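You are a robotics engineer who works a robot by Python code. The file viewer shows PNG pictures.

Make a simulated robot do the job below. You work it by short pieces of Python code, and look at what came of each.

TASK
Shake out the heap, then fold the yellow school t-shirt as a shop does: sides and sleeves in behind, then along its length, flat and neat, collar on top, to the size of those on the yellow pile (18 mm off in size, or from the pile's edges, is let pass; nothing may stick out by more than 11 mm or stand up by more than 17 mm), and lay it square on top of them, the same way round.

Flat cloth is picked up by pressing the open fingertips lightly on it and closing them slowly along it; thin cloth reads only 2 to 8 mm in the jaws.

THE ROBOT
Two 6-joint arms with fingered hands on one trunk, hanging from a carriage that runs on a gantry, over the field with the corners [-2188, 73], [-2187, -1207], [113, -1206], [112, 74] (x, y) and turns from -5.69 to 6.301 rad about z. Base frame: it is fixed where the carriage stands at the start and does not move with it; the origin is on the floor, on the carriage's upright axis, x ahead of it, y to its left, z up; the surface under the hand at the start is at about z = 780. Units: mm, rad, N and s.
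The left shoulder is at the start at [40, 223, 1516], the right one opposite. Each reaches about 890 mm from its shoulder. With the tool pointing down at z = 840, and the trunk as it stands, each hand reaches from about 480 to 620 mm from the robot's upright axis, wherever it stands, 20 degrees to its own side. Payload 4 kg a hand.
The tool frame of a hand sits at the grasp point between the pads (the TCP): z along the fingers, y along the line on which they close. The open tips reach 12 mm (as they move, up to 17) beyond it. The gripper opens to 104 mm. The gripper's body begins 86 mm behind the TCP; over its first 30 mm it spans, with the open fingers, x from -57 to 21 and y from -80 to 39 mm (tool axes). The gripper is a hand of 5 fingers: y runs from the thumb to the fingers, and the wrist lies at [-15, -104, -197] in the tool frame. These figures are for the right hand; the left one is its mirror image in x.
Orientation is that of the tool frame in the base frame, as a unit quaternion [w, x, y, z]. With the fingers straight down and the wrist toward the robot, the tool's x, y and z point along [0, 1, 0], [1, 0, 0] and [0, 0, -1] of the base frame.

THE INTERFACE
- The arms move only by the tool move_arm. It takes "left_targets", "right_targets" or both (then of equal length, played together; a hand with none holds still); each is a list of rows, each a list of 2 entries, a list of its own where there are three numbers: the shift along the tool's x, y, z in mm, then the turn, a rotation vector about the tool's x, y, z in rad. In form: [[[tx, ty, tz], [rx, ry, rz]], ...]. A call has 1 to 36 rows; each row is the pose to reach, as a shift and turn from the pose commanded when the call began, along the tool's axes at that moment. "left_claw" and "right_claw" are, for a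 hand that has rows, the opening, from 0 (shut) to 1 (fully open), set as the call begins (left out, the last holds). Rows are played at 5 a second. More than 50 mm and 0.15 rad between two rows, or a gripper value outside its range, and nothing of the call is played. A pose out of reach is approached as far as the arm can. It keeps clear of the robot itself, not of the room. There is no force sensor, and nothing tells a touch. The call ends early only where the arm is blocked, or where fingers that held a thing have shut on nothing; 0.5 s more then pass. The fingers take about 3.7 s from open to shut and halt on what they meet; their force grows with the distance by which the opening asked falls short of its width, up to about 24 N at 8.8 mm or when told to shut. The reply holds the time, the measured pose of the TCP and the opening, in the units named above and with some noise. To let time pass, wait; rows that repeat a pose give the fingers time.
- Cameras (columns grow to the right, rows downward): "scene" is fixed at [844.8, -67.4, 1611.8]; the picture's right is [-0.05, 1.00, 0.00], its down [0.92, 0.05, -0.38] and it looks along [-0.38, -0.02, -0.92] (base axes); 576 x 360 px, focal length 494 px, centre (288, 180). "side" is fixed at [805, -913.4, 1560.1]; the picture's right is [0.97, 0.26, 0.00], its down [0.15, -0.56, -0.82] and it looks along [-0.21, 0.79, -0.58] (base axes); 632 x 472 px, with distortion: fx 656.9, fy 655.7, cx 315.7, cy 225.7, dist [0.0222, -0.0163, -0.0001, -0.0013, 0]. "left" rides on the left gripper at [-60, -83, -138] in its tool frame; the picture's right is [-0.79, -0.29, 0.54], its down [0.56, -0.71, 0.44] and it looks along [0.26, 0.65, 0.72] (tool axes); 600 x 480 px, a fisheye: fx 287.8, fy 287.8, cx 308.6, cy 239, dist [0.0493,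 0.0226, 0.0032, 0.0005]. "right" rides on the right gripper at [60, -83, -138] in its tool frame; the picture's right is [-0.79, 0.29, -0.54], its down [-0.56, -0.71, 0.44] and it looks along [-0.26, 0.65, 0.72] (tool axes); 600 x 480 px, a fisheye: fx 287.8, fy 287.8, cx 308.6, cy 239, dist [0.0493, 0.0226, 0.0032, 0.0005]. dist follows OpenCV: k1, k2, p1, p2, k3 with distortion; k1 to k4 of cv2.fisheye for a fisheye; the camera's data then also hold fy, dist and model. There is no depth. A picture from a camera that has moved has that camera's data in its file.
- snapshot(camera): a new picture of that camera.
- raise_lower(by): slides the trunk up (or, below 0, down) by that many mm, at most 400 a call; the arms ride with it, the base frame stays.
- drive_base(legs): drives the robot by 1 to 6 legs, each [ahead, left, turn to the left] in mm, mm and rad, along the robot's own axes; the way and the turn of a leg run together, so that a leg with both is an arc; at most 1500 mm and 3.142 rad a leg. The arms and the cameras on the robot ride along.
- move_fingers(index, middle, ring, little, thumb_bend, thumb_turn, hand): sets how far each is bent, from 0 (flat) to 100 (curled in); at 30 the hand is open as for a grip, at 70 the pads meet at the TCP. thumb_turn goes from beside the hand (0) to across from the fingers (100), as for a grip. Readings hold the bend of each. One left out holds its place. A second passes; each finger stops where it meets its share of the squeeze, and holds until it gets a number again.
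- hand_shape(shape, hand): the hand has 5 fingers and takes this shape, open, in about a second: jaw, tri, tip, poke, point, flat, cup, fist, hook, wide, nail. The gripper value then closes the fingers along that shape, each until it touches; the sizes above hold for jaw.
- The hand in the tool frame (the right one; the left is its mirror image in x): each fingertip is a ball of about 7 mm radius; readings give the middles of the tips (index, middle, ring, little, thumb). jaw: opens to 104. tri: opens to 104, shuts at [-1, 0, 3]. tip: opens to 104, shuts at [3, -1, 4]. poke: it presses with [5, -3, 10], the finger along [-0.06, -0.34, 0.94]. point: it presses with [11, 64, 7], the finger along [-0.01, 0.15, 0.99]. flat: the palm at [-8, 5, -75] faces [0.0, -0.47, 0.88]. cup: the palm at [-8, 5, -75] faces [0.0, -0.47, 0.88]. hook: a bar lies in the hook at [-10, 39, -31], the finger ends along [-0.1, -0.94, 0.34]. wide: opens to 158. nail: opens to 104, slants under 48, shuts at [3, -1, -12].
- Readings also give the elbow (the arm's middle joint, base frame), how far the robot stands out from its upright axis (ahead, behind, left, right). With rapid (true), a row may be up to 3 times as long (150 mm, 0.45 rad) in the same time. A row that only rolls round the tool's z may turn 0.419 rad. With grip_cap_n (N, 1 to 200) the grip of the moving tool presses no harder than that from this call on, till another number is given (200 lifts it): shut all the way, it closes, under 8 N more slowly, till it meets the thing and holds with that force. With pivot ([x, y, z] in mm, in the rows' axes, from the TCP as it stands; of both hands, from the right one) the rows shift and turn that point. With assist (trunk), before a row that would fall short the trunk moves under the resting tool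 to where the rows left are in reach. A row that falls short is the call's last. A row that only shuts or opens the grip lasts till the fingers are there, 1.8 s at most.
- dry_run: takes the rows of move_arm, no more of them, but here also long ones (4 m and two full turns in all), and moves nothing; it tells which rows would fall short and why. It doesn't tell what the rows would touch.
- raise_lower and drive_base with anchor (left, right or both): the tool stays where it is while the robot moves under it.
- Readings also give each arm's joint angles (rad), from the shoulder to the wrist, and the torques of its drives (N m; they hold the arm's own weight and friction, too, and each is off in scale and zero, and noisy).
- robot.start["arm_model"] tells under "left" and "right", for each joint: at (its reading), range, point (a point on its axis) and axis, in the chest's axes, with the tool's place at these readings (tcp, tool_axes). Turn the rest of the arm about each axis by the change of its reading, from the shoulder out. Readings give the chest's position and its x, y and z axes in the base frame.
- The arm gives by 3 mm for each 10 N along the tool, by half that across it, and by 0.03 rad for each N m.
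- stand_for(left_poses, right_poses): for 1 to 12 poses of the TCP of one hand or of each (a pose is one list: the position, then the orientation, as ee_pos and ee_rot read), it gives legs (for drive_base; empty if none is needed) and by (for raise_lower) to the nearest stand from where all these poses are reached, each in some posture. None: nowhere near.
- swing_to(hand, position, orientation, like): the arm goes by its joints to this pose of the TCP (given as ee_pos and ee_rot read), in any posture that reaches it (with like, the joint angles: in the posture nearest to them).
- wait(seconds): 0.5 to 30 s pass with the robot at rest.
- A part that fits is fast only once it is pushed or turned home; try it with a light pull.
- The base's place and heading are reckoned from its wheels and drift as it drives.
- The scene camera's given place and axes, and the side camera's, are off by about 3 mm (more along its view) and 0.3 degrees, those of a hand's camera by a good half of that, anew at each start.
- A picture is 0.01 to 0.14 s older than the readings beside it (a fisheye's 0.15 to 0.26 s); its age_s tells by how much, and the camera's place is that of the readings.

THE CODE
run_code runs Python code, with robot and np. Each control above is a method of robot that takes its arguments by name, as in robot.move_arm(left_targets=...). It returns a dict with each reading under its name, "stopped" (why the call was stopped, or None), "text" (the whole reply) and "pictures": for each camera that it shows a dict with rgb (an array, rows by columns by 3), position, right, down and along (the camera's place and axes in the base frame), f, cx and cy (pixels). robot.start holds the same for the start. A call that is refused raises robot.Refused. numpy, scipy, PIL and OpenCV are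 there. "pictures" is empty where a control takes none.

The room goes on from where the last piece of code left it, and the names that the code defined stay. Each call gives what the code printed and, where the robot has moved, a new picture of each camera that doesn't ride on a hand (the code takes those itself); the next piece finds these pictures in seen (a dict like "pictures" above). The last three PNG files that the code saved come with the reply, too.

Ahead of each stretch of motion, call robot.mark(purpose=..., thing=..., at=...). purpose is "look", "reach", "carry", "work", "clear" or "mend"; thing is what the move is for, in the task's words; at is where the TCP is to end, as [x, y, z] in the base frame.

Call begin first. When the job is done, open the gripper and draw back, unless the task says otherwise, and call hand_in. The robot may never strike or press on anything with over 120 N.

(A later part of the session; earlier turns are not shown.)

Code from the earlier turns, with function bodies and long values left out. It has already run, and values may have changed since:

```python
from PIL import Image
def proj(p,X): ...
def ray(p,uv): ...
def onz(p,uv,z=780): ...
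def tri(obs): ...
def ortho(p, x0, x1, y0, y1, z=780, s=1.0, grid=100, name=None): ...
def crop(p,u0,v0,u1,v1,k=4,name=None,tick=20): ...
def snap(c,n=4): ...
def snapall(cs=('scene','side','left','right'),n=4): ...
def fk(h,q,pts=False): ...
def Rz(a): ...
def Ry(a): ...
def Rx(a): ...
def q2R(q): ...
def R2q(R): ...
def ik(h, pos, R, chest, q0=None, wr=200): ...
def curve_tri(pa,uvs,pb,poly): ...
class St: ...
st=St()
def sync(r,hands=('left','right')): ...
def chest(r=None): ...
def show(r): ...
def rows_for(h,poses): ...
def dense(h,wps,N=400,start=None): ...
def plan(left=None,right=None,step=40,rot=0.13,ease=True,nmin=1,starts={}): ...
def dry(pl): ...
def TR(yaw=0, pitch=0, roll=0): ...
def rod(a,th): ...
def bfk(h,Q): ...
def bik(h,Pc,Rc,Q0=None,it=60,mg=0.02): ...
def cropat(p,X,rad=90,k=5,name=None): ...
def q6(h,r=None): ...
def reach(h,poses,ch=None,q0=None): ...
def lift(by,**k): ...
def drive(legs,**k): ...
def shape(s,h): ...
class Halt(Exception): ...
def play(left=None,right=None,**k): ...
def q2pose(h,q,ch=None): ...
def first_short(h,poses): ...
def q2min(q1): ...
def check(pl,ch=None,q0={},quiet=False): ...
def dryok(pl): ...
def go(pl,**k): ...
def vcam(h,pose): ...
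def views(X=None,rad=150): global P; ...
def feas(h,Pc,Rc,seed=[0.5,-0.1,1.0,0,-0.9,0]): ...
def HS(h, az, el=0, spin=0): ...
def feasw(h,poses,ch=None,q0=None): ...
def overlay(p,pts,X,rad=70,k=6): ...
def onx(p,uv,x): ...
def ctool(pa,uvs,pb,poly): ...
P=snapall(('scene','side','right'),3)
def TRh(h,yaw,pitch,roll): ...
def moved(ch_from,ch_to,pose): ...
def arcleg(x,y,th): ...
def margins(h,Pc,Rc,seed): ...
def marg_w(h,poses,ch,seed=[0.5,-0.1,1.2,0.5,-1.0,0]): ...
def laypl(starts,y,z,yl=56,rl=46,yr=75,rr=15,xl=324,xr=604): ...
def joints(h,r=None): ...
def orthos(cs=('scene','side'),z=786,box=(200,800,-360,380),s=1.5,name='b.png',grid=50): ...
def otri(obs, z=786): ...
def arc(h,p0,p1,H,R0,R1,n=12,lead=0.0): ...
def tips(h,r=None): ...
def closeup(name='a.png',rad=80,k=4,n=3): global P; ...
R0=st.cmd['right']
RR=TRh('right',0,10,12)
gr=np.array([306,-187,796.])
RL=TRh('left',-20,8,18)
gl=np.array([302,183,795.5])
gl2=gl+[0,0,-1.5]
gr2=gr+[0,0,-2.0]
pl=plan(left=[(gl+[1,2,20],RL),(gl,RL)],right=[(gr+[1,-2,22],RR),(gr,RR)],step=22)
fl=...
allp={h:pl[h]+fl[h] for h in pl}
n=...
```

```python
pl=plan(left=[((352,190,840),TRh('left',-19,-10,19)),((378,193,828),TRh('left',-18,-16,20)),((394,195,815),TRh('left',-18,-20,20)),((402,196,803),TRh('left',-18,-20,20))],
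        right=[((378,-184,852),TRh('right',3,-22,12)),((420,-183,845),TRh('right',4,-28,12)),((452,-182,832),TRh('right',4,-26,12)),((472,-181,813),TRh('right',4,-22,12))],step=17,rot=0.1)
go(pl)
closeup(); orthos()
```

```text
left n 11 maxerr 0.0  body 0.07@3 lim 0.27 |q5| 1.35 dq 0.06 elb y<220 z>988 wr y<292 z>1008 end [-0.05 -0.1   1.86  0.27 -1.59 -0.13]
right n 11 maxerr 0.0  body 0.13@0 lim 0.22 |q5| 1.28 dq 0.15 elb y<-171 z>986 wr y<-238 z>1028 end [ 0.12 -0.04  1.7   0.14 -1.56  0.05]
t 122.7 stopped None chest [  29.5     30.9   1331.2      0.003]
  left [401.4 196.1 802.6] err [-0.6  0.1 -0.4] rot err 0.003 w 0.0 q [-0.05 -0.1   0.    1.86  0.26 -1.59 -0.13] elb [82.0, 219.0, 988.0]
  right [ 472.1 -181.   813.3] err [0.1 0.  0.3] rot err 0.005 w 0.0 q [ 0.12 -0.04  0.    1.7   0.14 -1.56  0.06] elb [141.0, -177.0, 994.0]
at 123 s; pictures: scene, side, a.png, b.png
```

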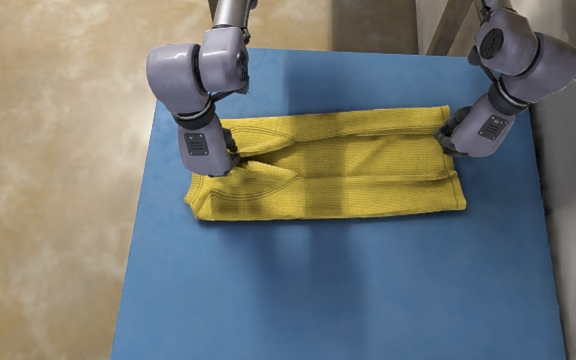

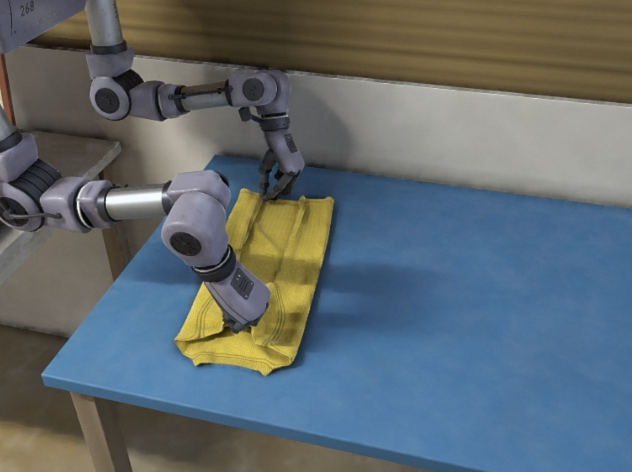

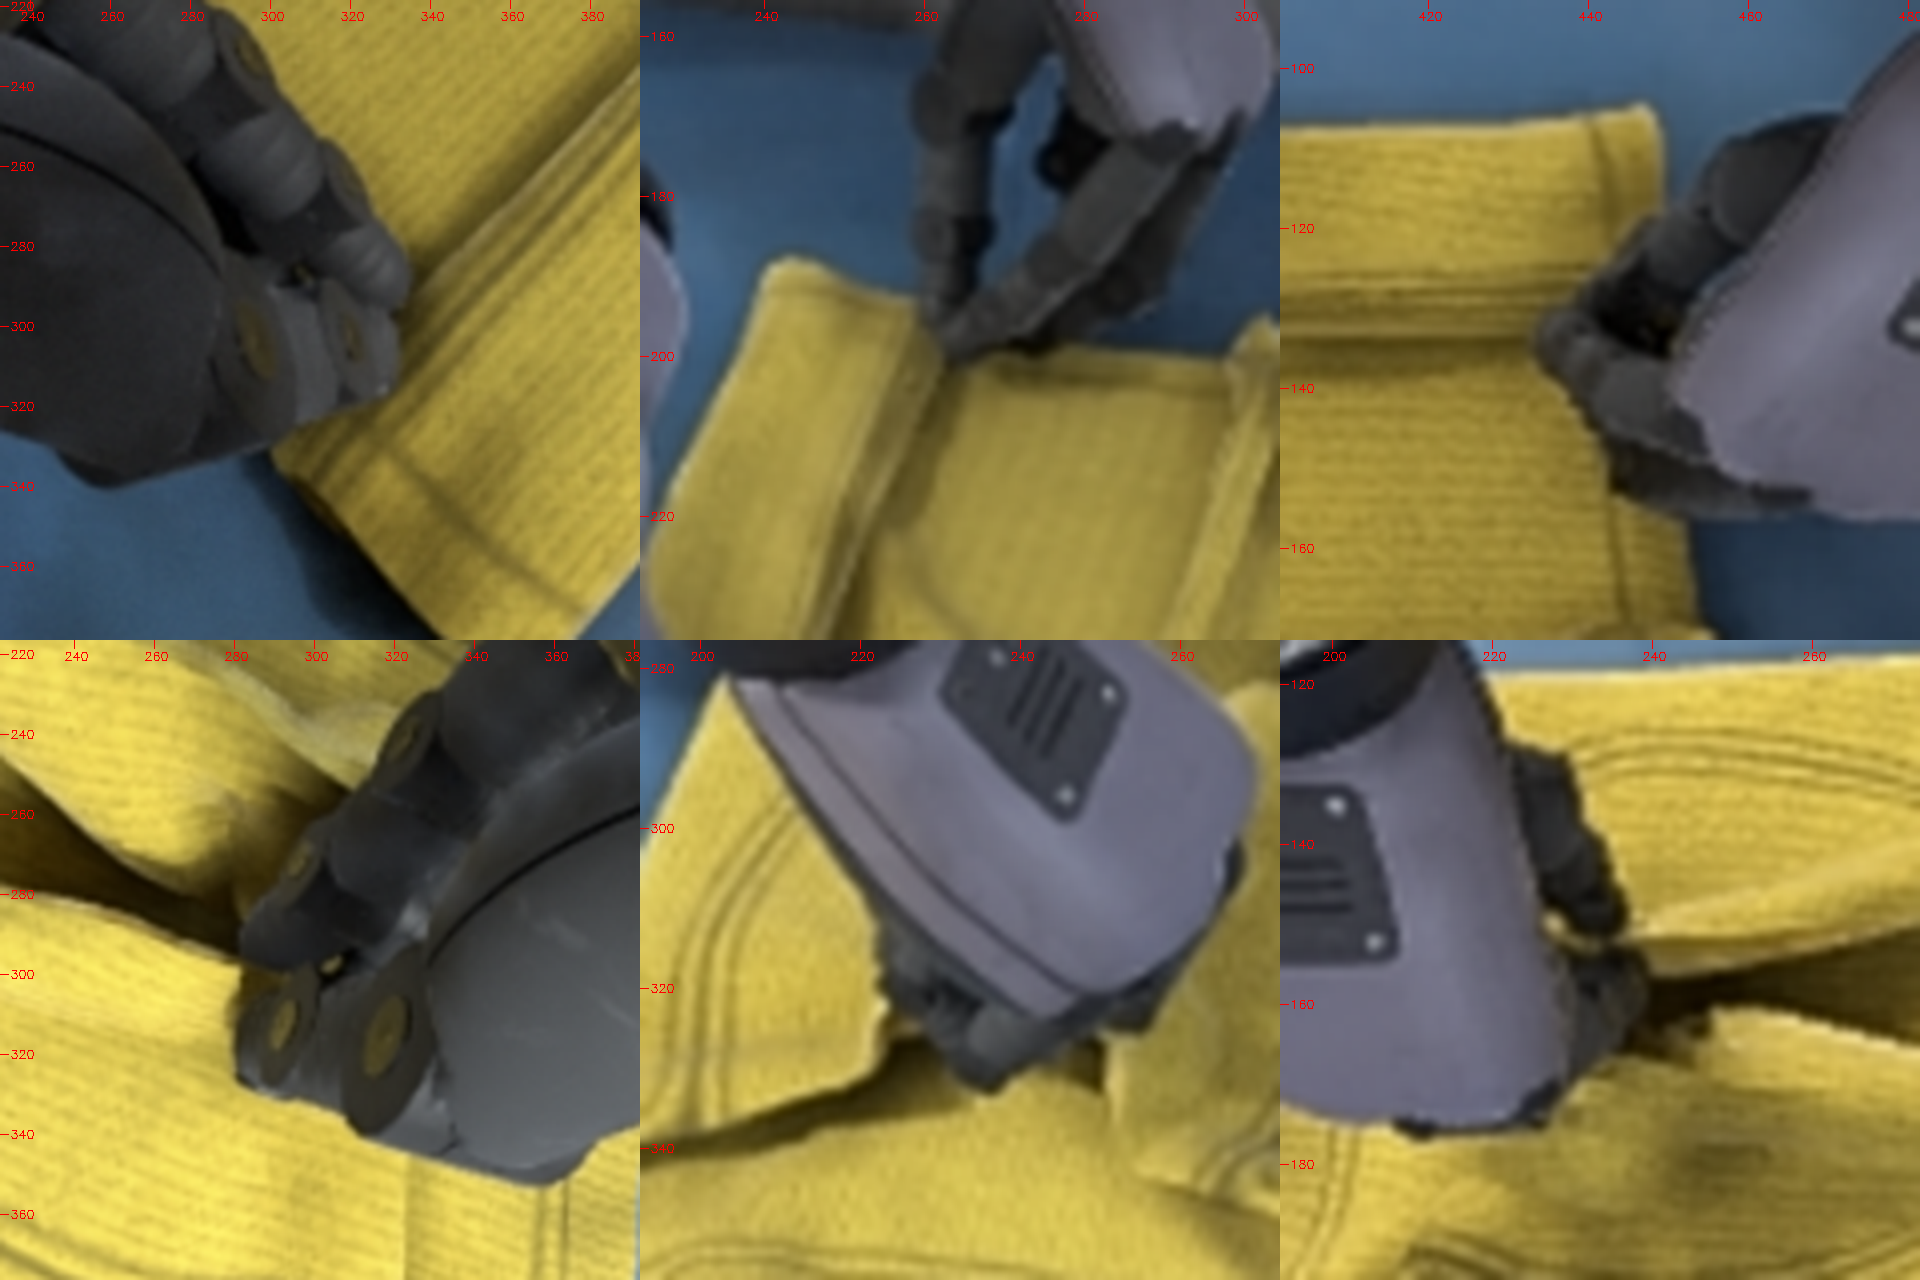

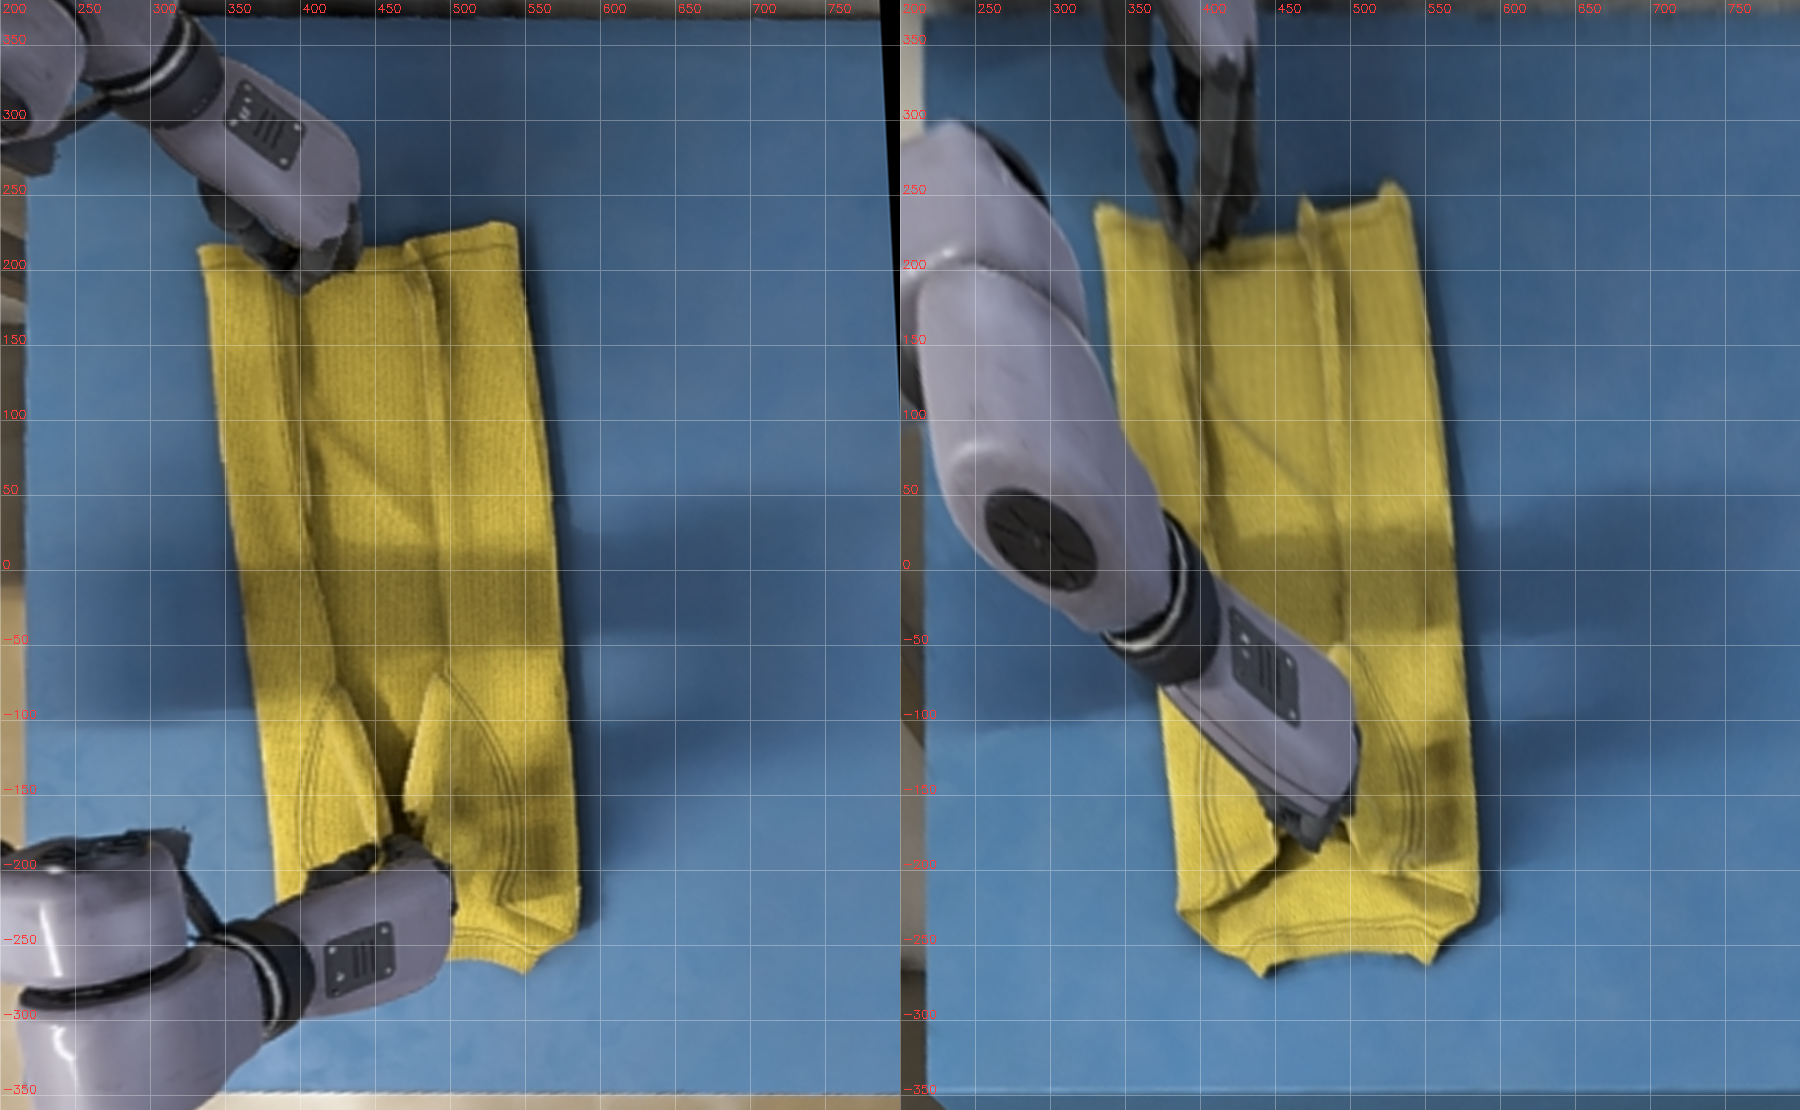

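```python
L0,R0=st.cmd['left'],st.cmd['right']
go(plan(left=[(L0[0]+[17,1,3],L0[1]),(L0[0]+[35,2,0],L0[1])],right=[(R0[0]+[7,1,3],R0[1]),(R0[0]+[15,1,2],R0[1])],step=10))
P=snapall(n=3); orthos(z=792)
```

```text
left n 5 maxerr 0.0  body 0.09@0 lim 0.30 |q5| 1.58 dq 0.03 elb y<225 z>988 wr y<287 z>1008 end [ 0.05 -0.08  1.75  0.28 -1.58 -0.12]
right n 5 maxerr 0.0  body 0.15@1 lim 0.36 |q5| 1.55 dq 0.02 elb y<-177 z>994 wr y<-237 z>1029 end [ 0.16 -0.04  1.65  0.14 -1.55  0.05]
t 125.4 stopped None chest [  29.4     30.8   1331.2      0.003]
  left [436.1 198.1 802.8] err [-0.9  0.1 -0.2] rot err 0.003 w 0.0 q [ 0.05 -0.09  0.    1.75  0.28 -1.58 -0.12] elb [116.0, 225.0, 990.0]
  right [ 486.6 -180.   814.8] err [-0.4  0.  -0.2] rot err 0.005 w 0.0 q [ 0.16 -0.04  0.    1.65  0.14 -1.56  0.06] elb [156.0, -177.0, 997.0]
at 125 s; pictures: scene, side, b.png
```

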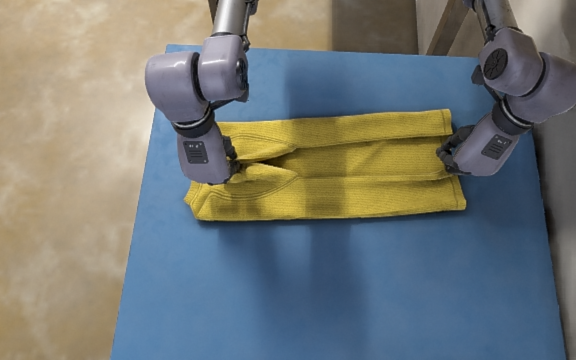

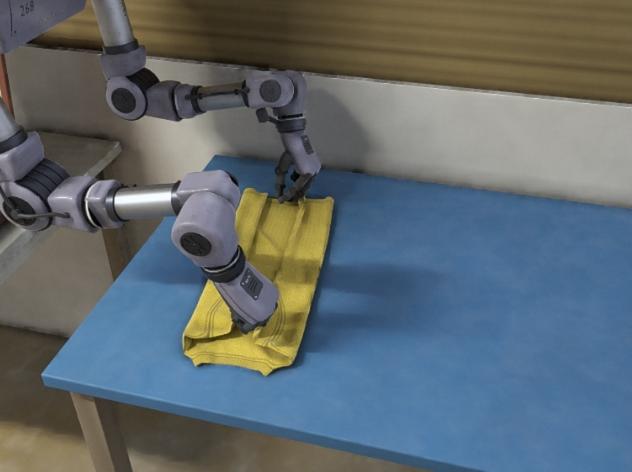

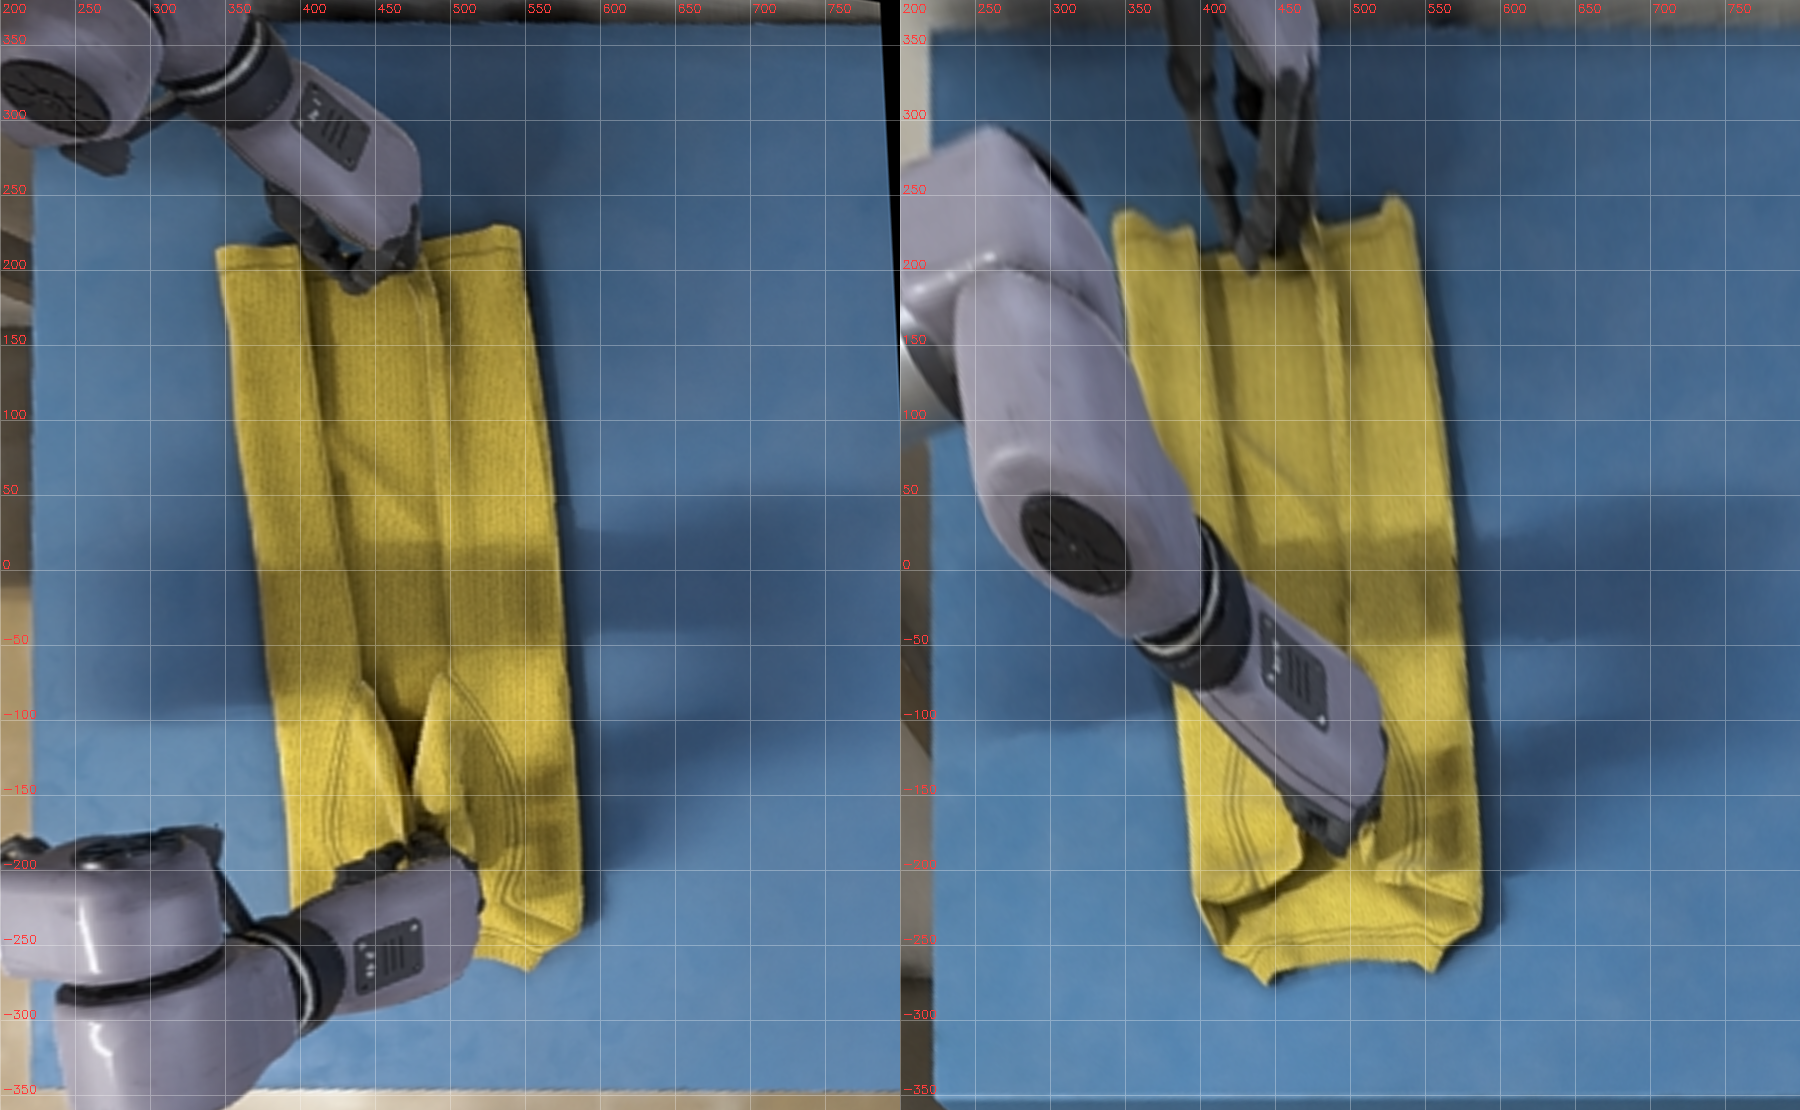

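```python
RL=TRh('left',-20,-2,14); gl=np.array([392,192,798.5])
L0=st.cmd['left']
pl=plan(left=[((425,197,826),TRh('left',-19,-12,17)),((396,193,824),RL),(gl,RL)],step=14)
robot.mark(purpose='mend',thing='near flap of the yellow t-shirt',at=gl.tolist())
go(pl,lc=0.3); print(tips('left'))
closeup();
```

```text
left n 7 maxerr 0.0  body 0.07@4 lim 0.28 |q5| 1.25 dq 0.09 elb y<224 z>988 wr y<287 z>990 end [-0.26 -0.11  2.    0.32 -1.25 -0.35]
t 127.2 stopped None chest [  29.4     30.9   1331.2      0.003]
  left [391.3 192.  798. ] err [-0.7  0.  -0.5] rot err 0.005 w 28.9 q [-0.26 -0.11  0.    2.    0.33 -1.25 -0.35] elb [10.0, 216.0, 993.0]
  right [ 486.5 -179.9  814.8] err [-0.5  0.1 -0.2] rot err 0.005 w 0.0 q [ 0.16 -0.04  0.    1.65  0.14 -1.55  0.06] elb [155.0, -177.0, 997.0]
[[409.3 176.5 794.4]
 [414.9 192.4 790.7]
 [368.6 198.8 795.8]]
at 127 s; pictures: scene, side, a.png
```

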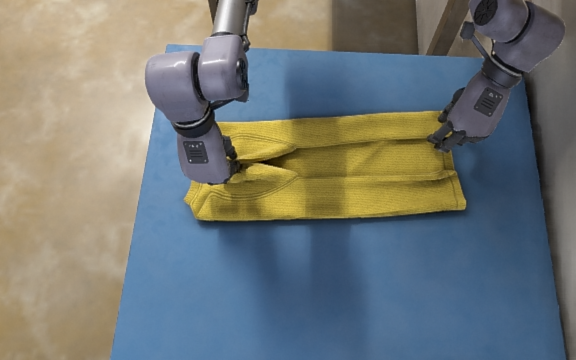

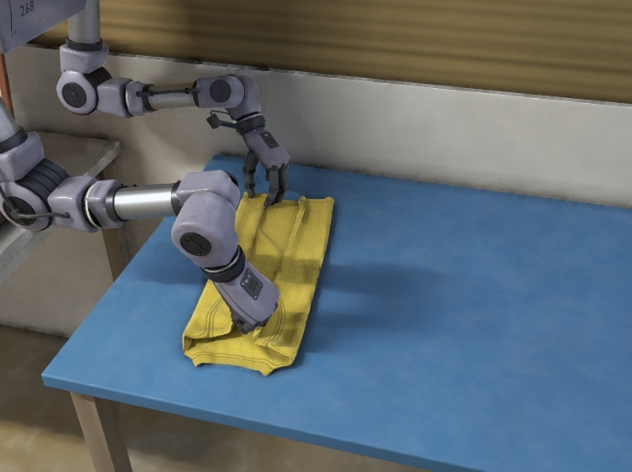

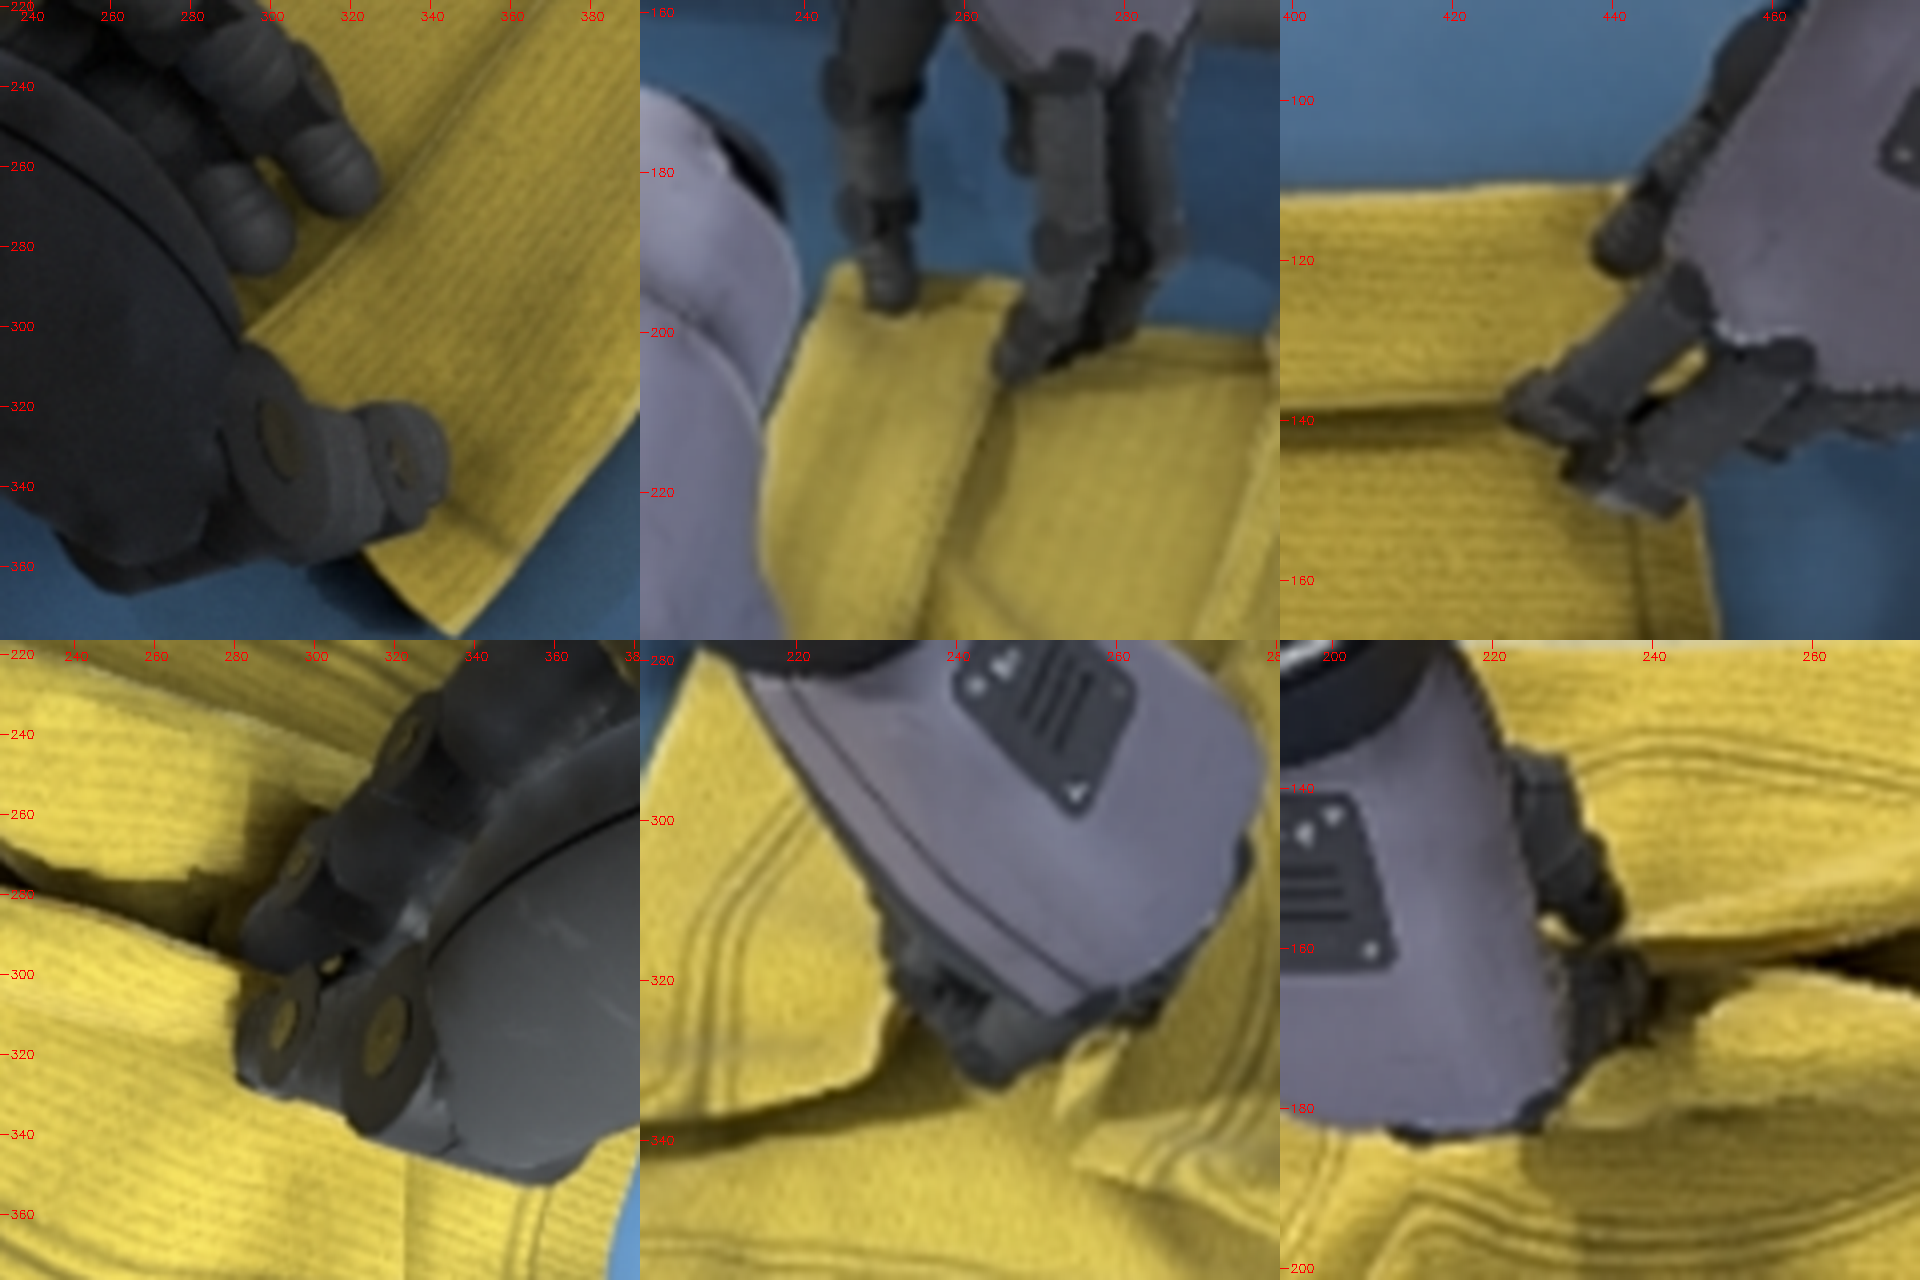

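```python
n=6; g2=gl+[8,-2,1.0]
play(left=[(gl+(g2-gl)*(i+1)/n,RL) for i in range(n)],lc=0)
if st.r['left_grip_width']>9: play(left=[st.cmd['left']],lc=0)
R0=st.cmd['right']
go(plan(left=[((412,193,808),TRh('left',-18,-10,15)),((424,196,804),TRh('left',-17,-18,16))],right=[(R0[0]+[2,0,2],R0[1]),(R0[0]+[4,0,2],R0[1])],step=9,rot=0.08))
closeup(); orthos(z=792)
```

```text
t 128.9 stopped None chest [  29.4     30.8   1331.2      0.003]
  left [399.2 189.9 799. ] err [-0.8 -0.1 -0.5] rot err 0.005 w 0.0 q [-0.24 -0.12  0.    1.99  0.32 -1.26 -0.35] elb [18.0, 213.0, 992.1]
  right [ 486.6 -180.   814.8] err [-0.4  0.  -0.2] rot err 0.005 w 0.0 q [ 0.16 -0.04  0.    1.65  0.14 -1.55  0.06] elb [155.0, -177.0, 997.0]
left n 5 maxerr 0.0  body 0.05@2 lim 0.26 |q5| 1.30 dq 0.08 elb y<211 z>989 wr y<281 z>996 end [-0.01 -0.14  1.82  0.18 -1.54 -0.17]
right n 5 maxerr 0.0  body 0.15@0 lim 0.36 |q5| 1.55 dq 0.00 elb y<-177 z>997 wr y<-237 z>1031 end [ 0.17 -0.04  1.64  0.14 -1.56  0.06]
t 130.3 stopped None chest [  29.6     30.8   1331.2      0.003]
  left [423.9 195.5 803.9] err [-0.1 -0.5 -0.1] rot err 0.006 w 0.0 q [-0.02 -0.13  0.    1.82  0.19 -1.54 -0.17] elb [94.0, 208.0, 990.0]
  right [ 490.7 -180.1  817.5] err [-0.3 -0.1  0.5] rot err 0.002 w 0.0 q [ 0.18 -0.04  0.    1.64  0.14 -1.56  0.06] elb [159.0, -177.0, 998.0]
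at 131 s; pictures: scene, side, a.png, b.png
```

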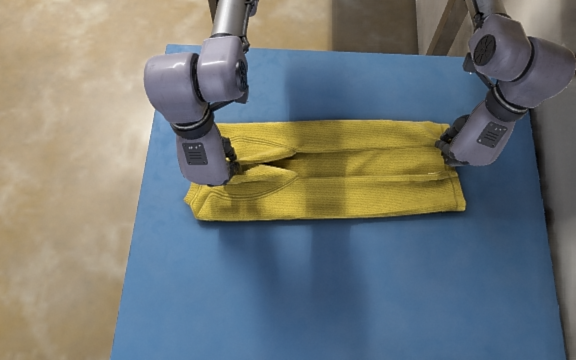

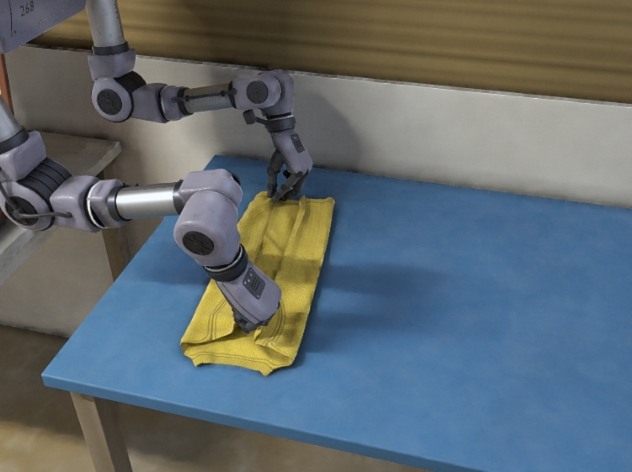

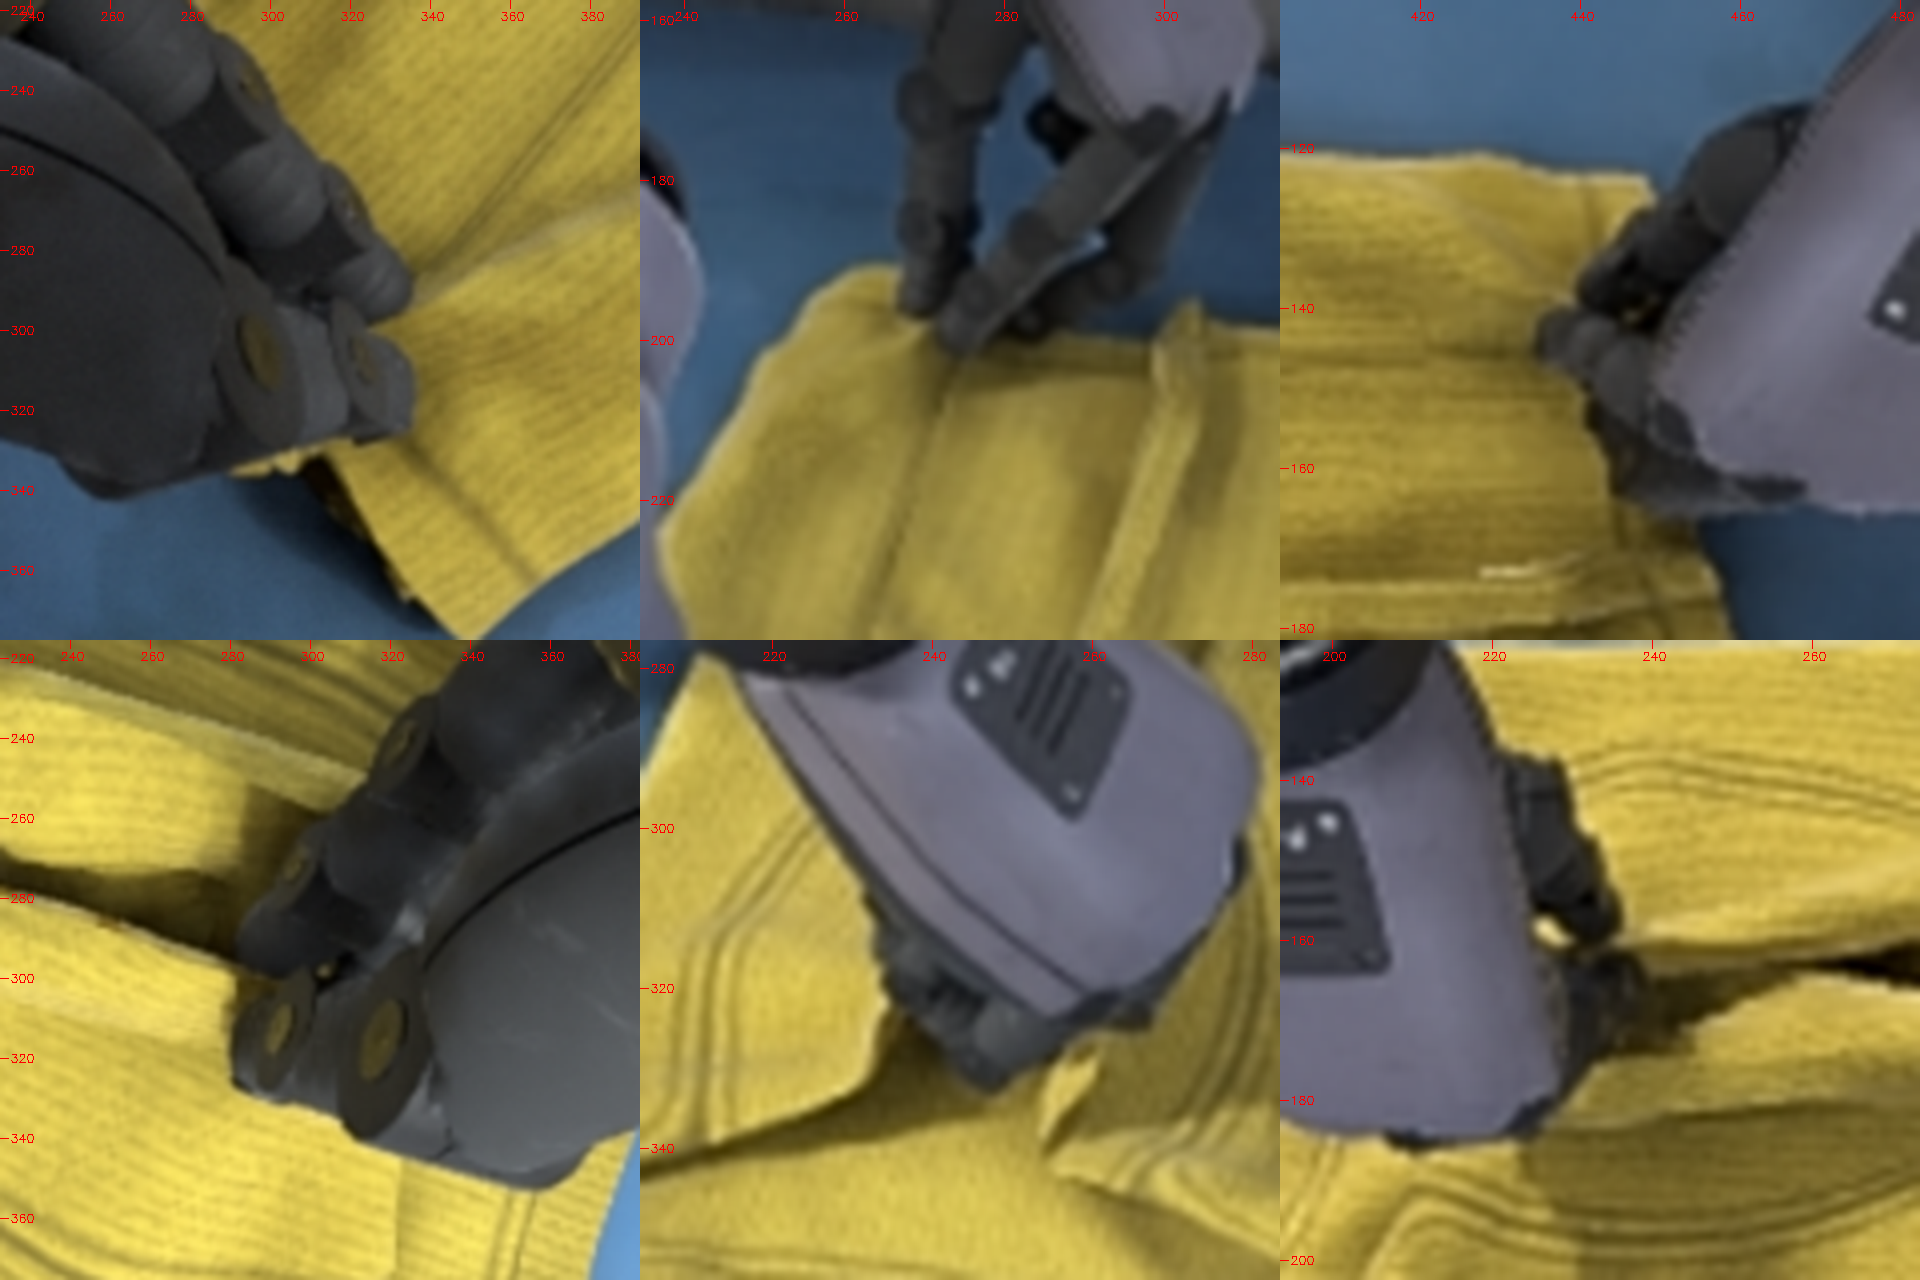

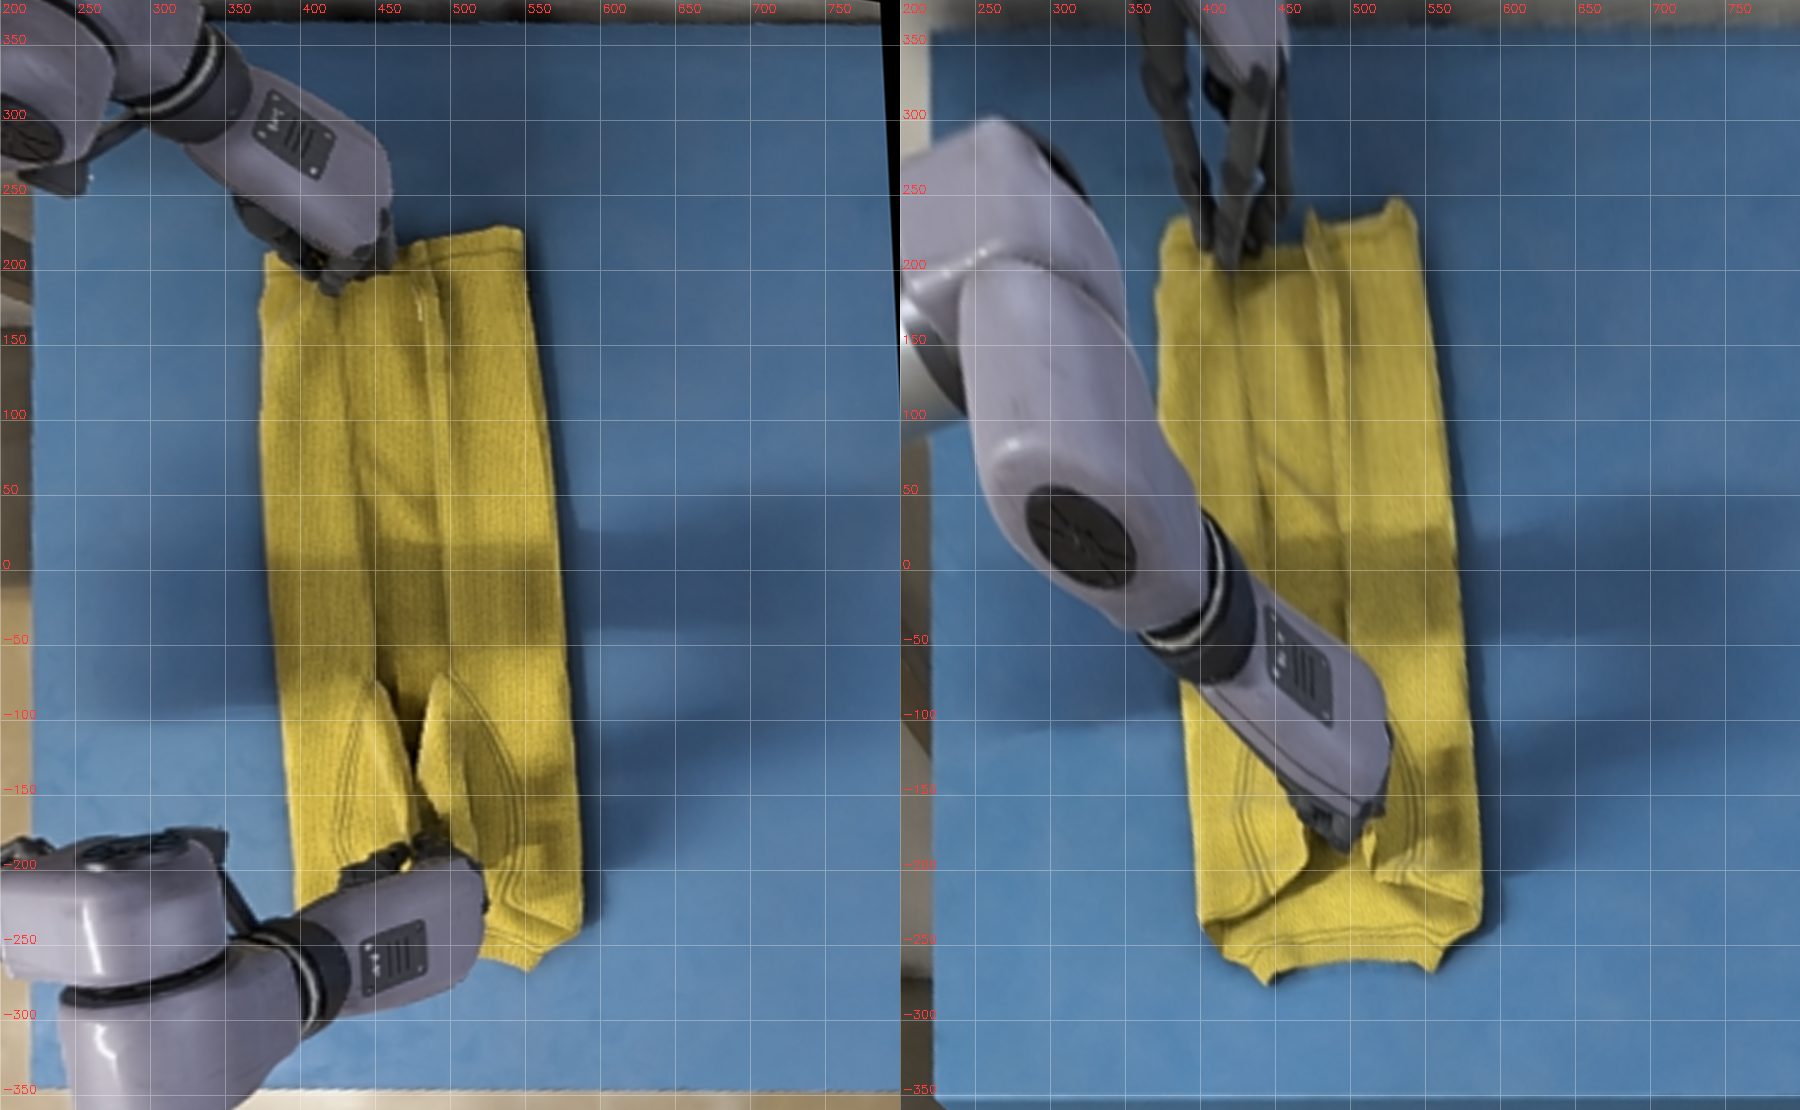

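```python
L0,R0=st.cmd['left'],st.cmd['right']
robot.mark(purpose='clear',thing='near side of the yellow t-shirt',at=[470,-200,890])
play(left=[(L0[0]+[0,0,1],L0[1]),(L0[0]+[1,0,2],L0[1]),(L0[0]+[2,0,3],L0[1])],right=[(R0[0]+[0,0,0],R0[1]),(R0[0]+[0,0,1],R0[1]),(R0[0]+[0,0,2],R0[1])],lc=0.2,rc=0.2,quiet=True)
go(plan(left=[(L0[0]+[8,4,28],L0[1]),((420,215,890),TRh('left',-20,5,16))],right=[(R0[0]+[4,-4,30],R0[1]),((460,-215,900),TRh('right',15,5,12))],step=25))
P18=views(); orthos(z=792)
```

```text
left n 7 maxerr 0.0  body 0.06@0 lim 0.27 |q5| 1.35 dq 0.08 elb y<273 z>986 wr y<321 z>1023 end [-0.22  0.05  2.22  0.5  -1.35 -0.18]
right n 7 maxerr 0.0  body 0.15@0 lim 0.36 |q5| 1.27 dq 0.11 elb y<-178 z>989 wr y<-238 z>1044 end [-0.15  0.25  2.15  0.52 -1.27 -0.03]
t 134.1 stopped None chest [  29.5     30.7   1331.2      0.003]
  left [419.8 214.6 890.4] err [-0.2 -0.4  0.4] rot err 0.004 w 23.6 q [-0.22  0.05  0.    2.22  0.5  -1.36 -0.19] elb [25.0, 272.0, 989.0]
  right [ 460.  -215.1  900.2] err [ 0.  -0.1  0.2] rot err 0.004 w 22.0 q [-0.15  0.25  0.    2.15  0.52 -1.26 -0.03] elb [49.0, -278.0, 997.0]
at 134 s; pictures: scene, side, a.png, b.png
```

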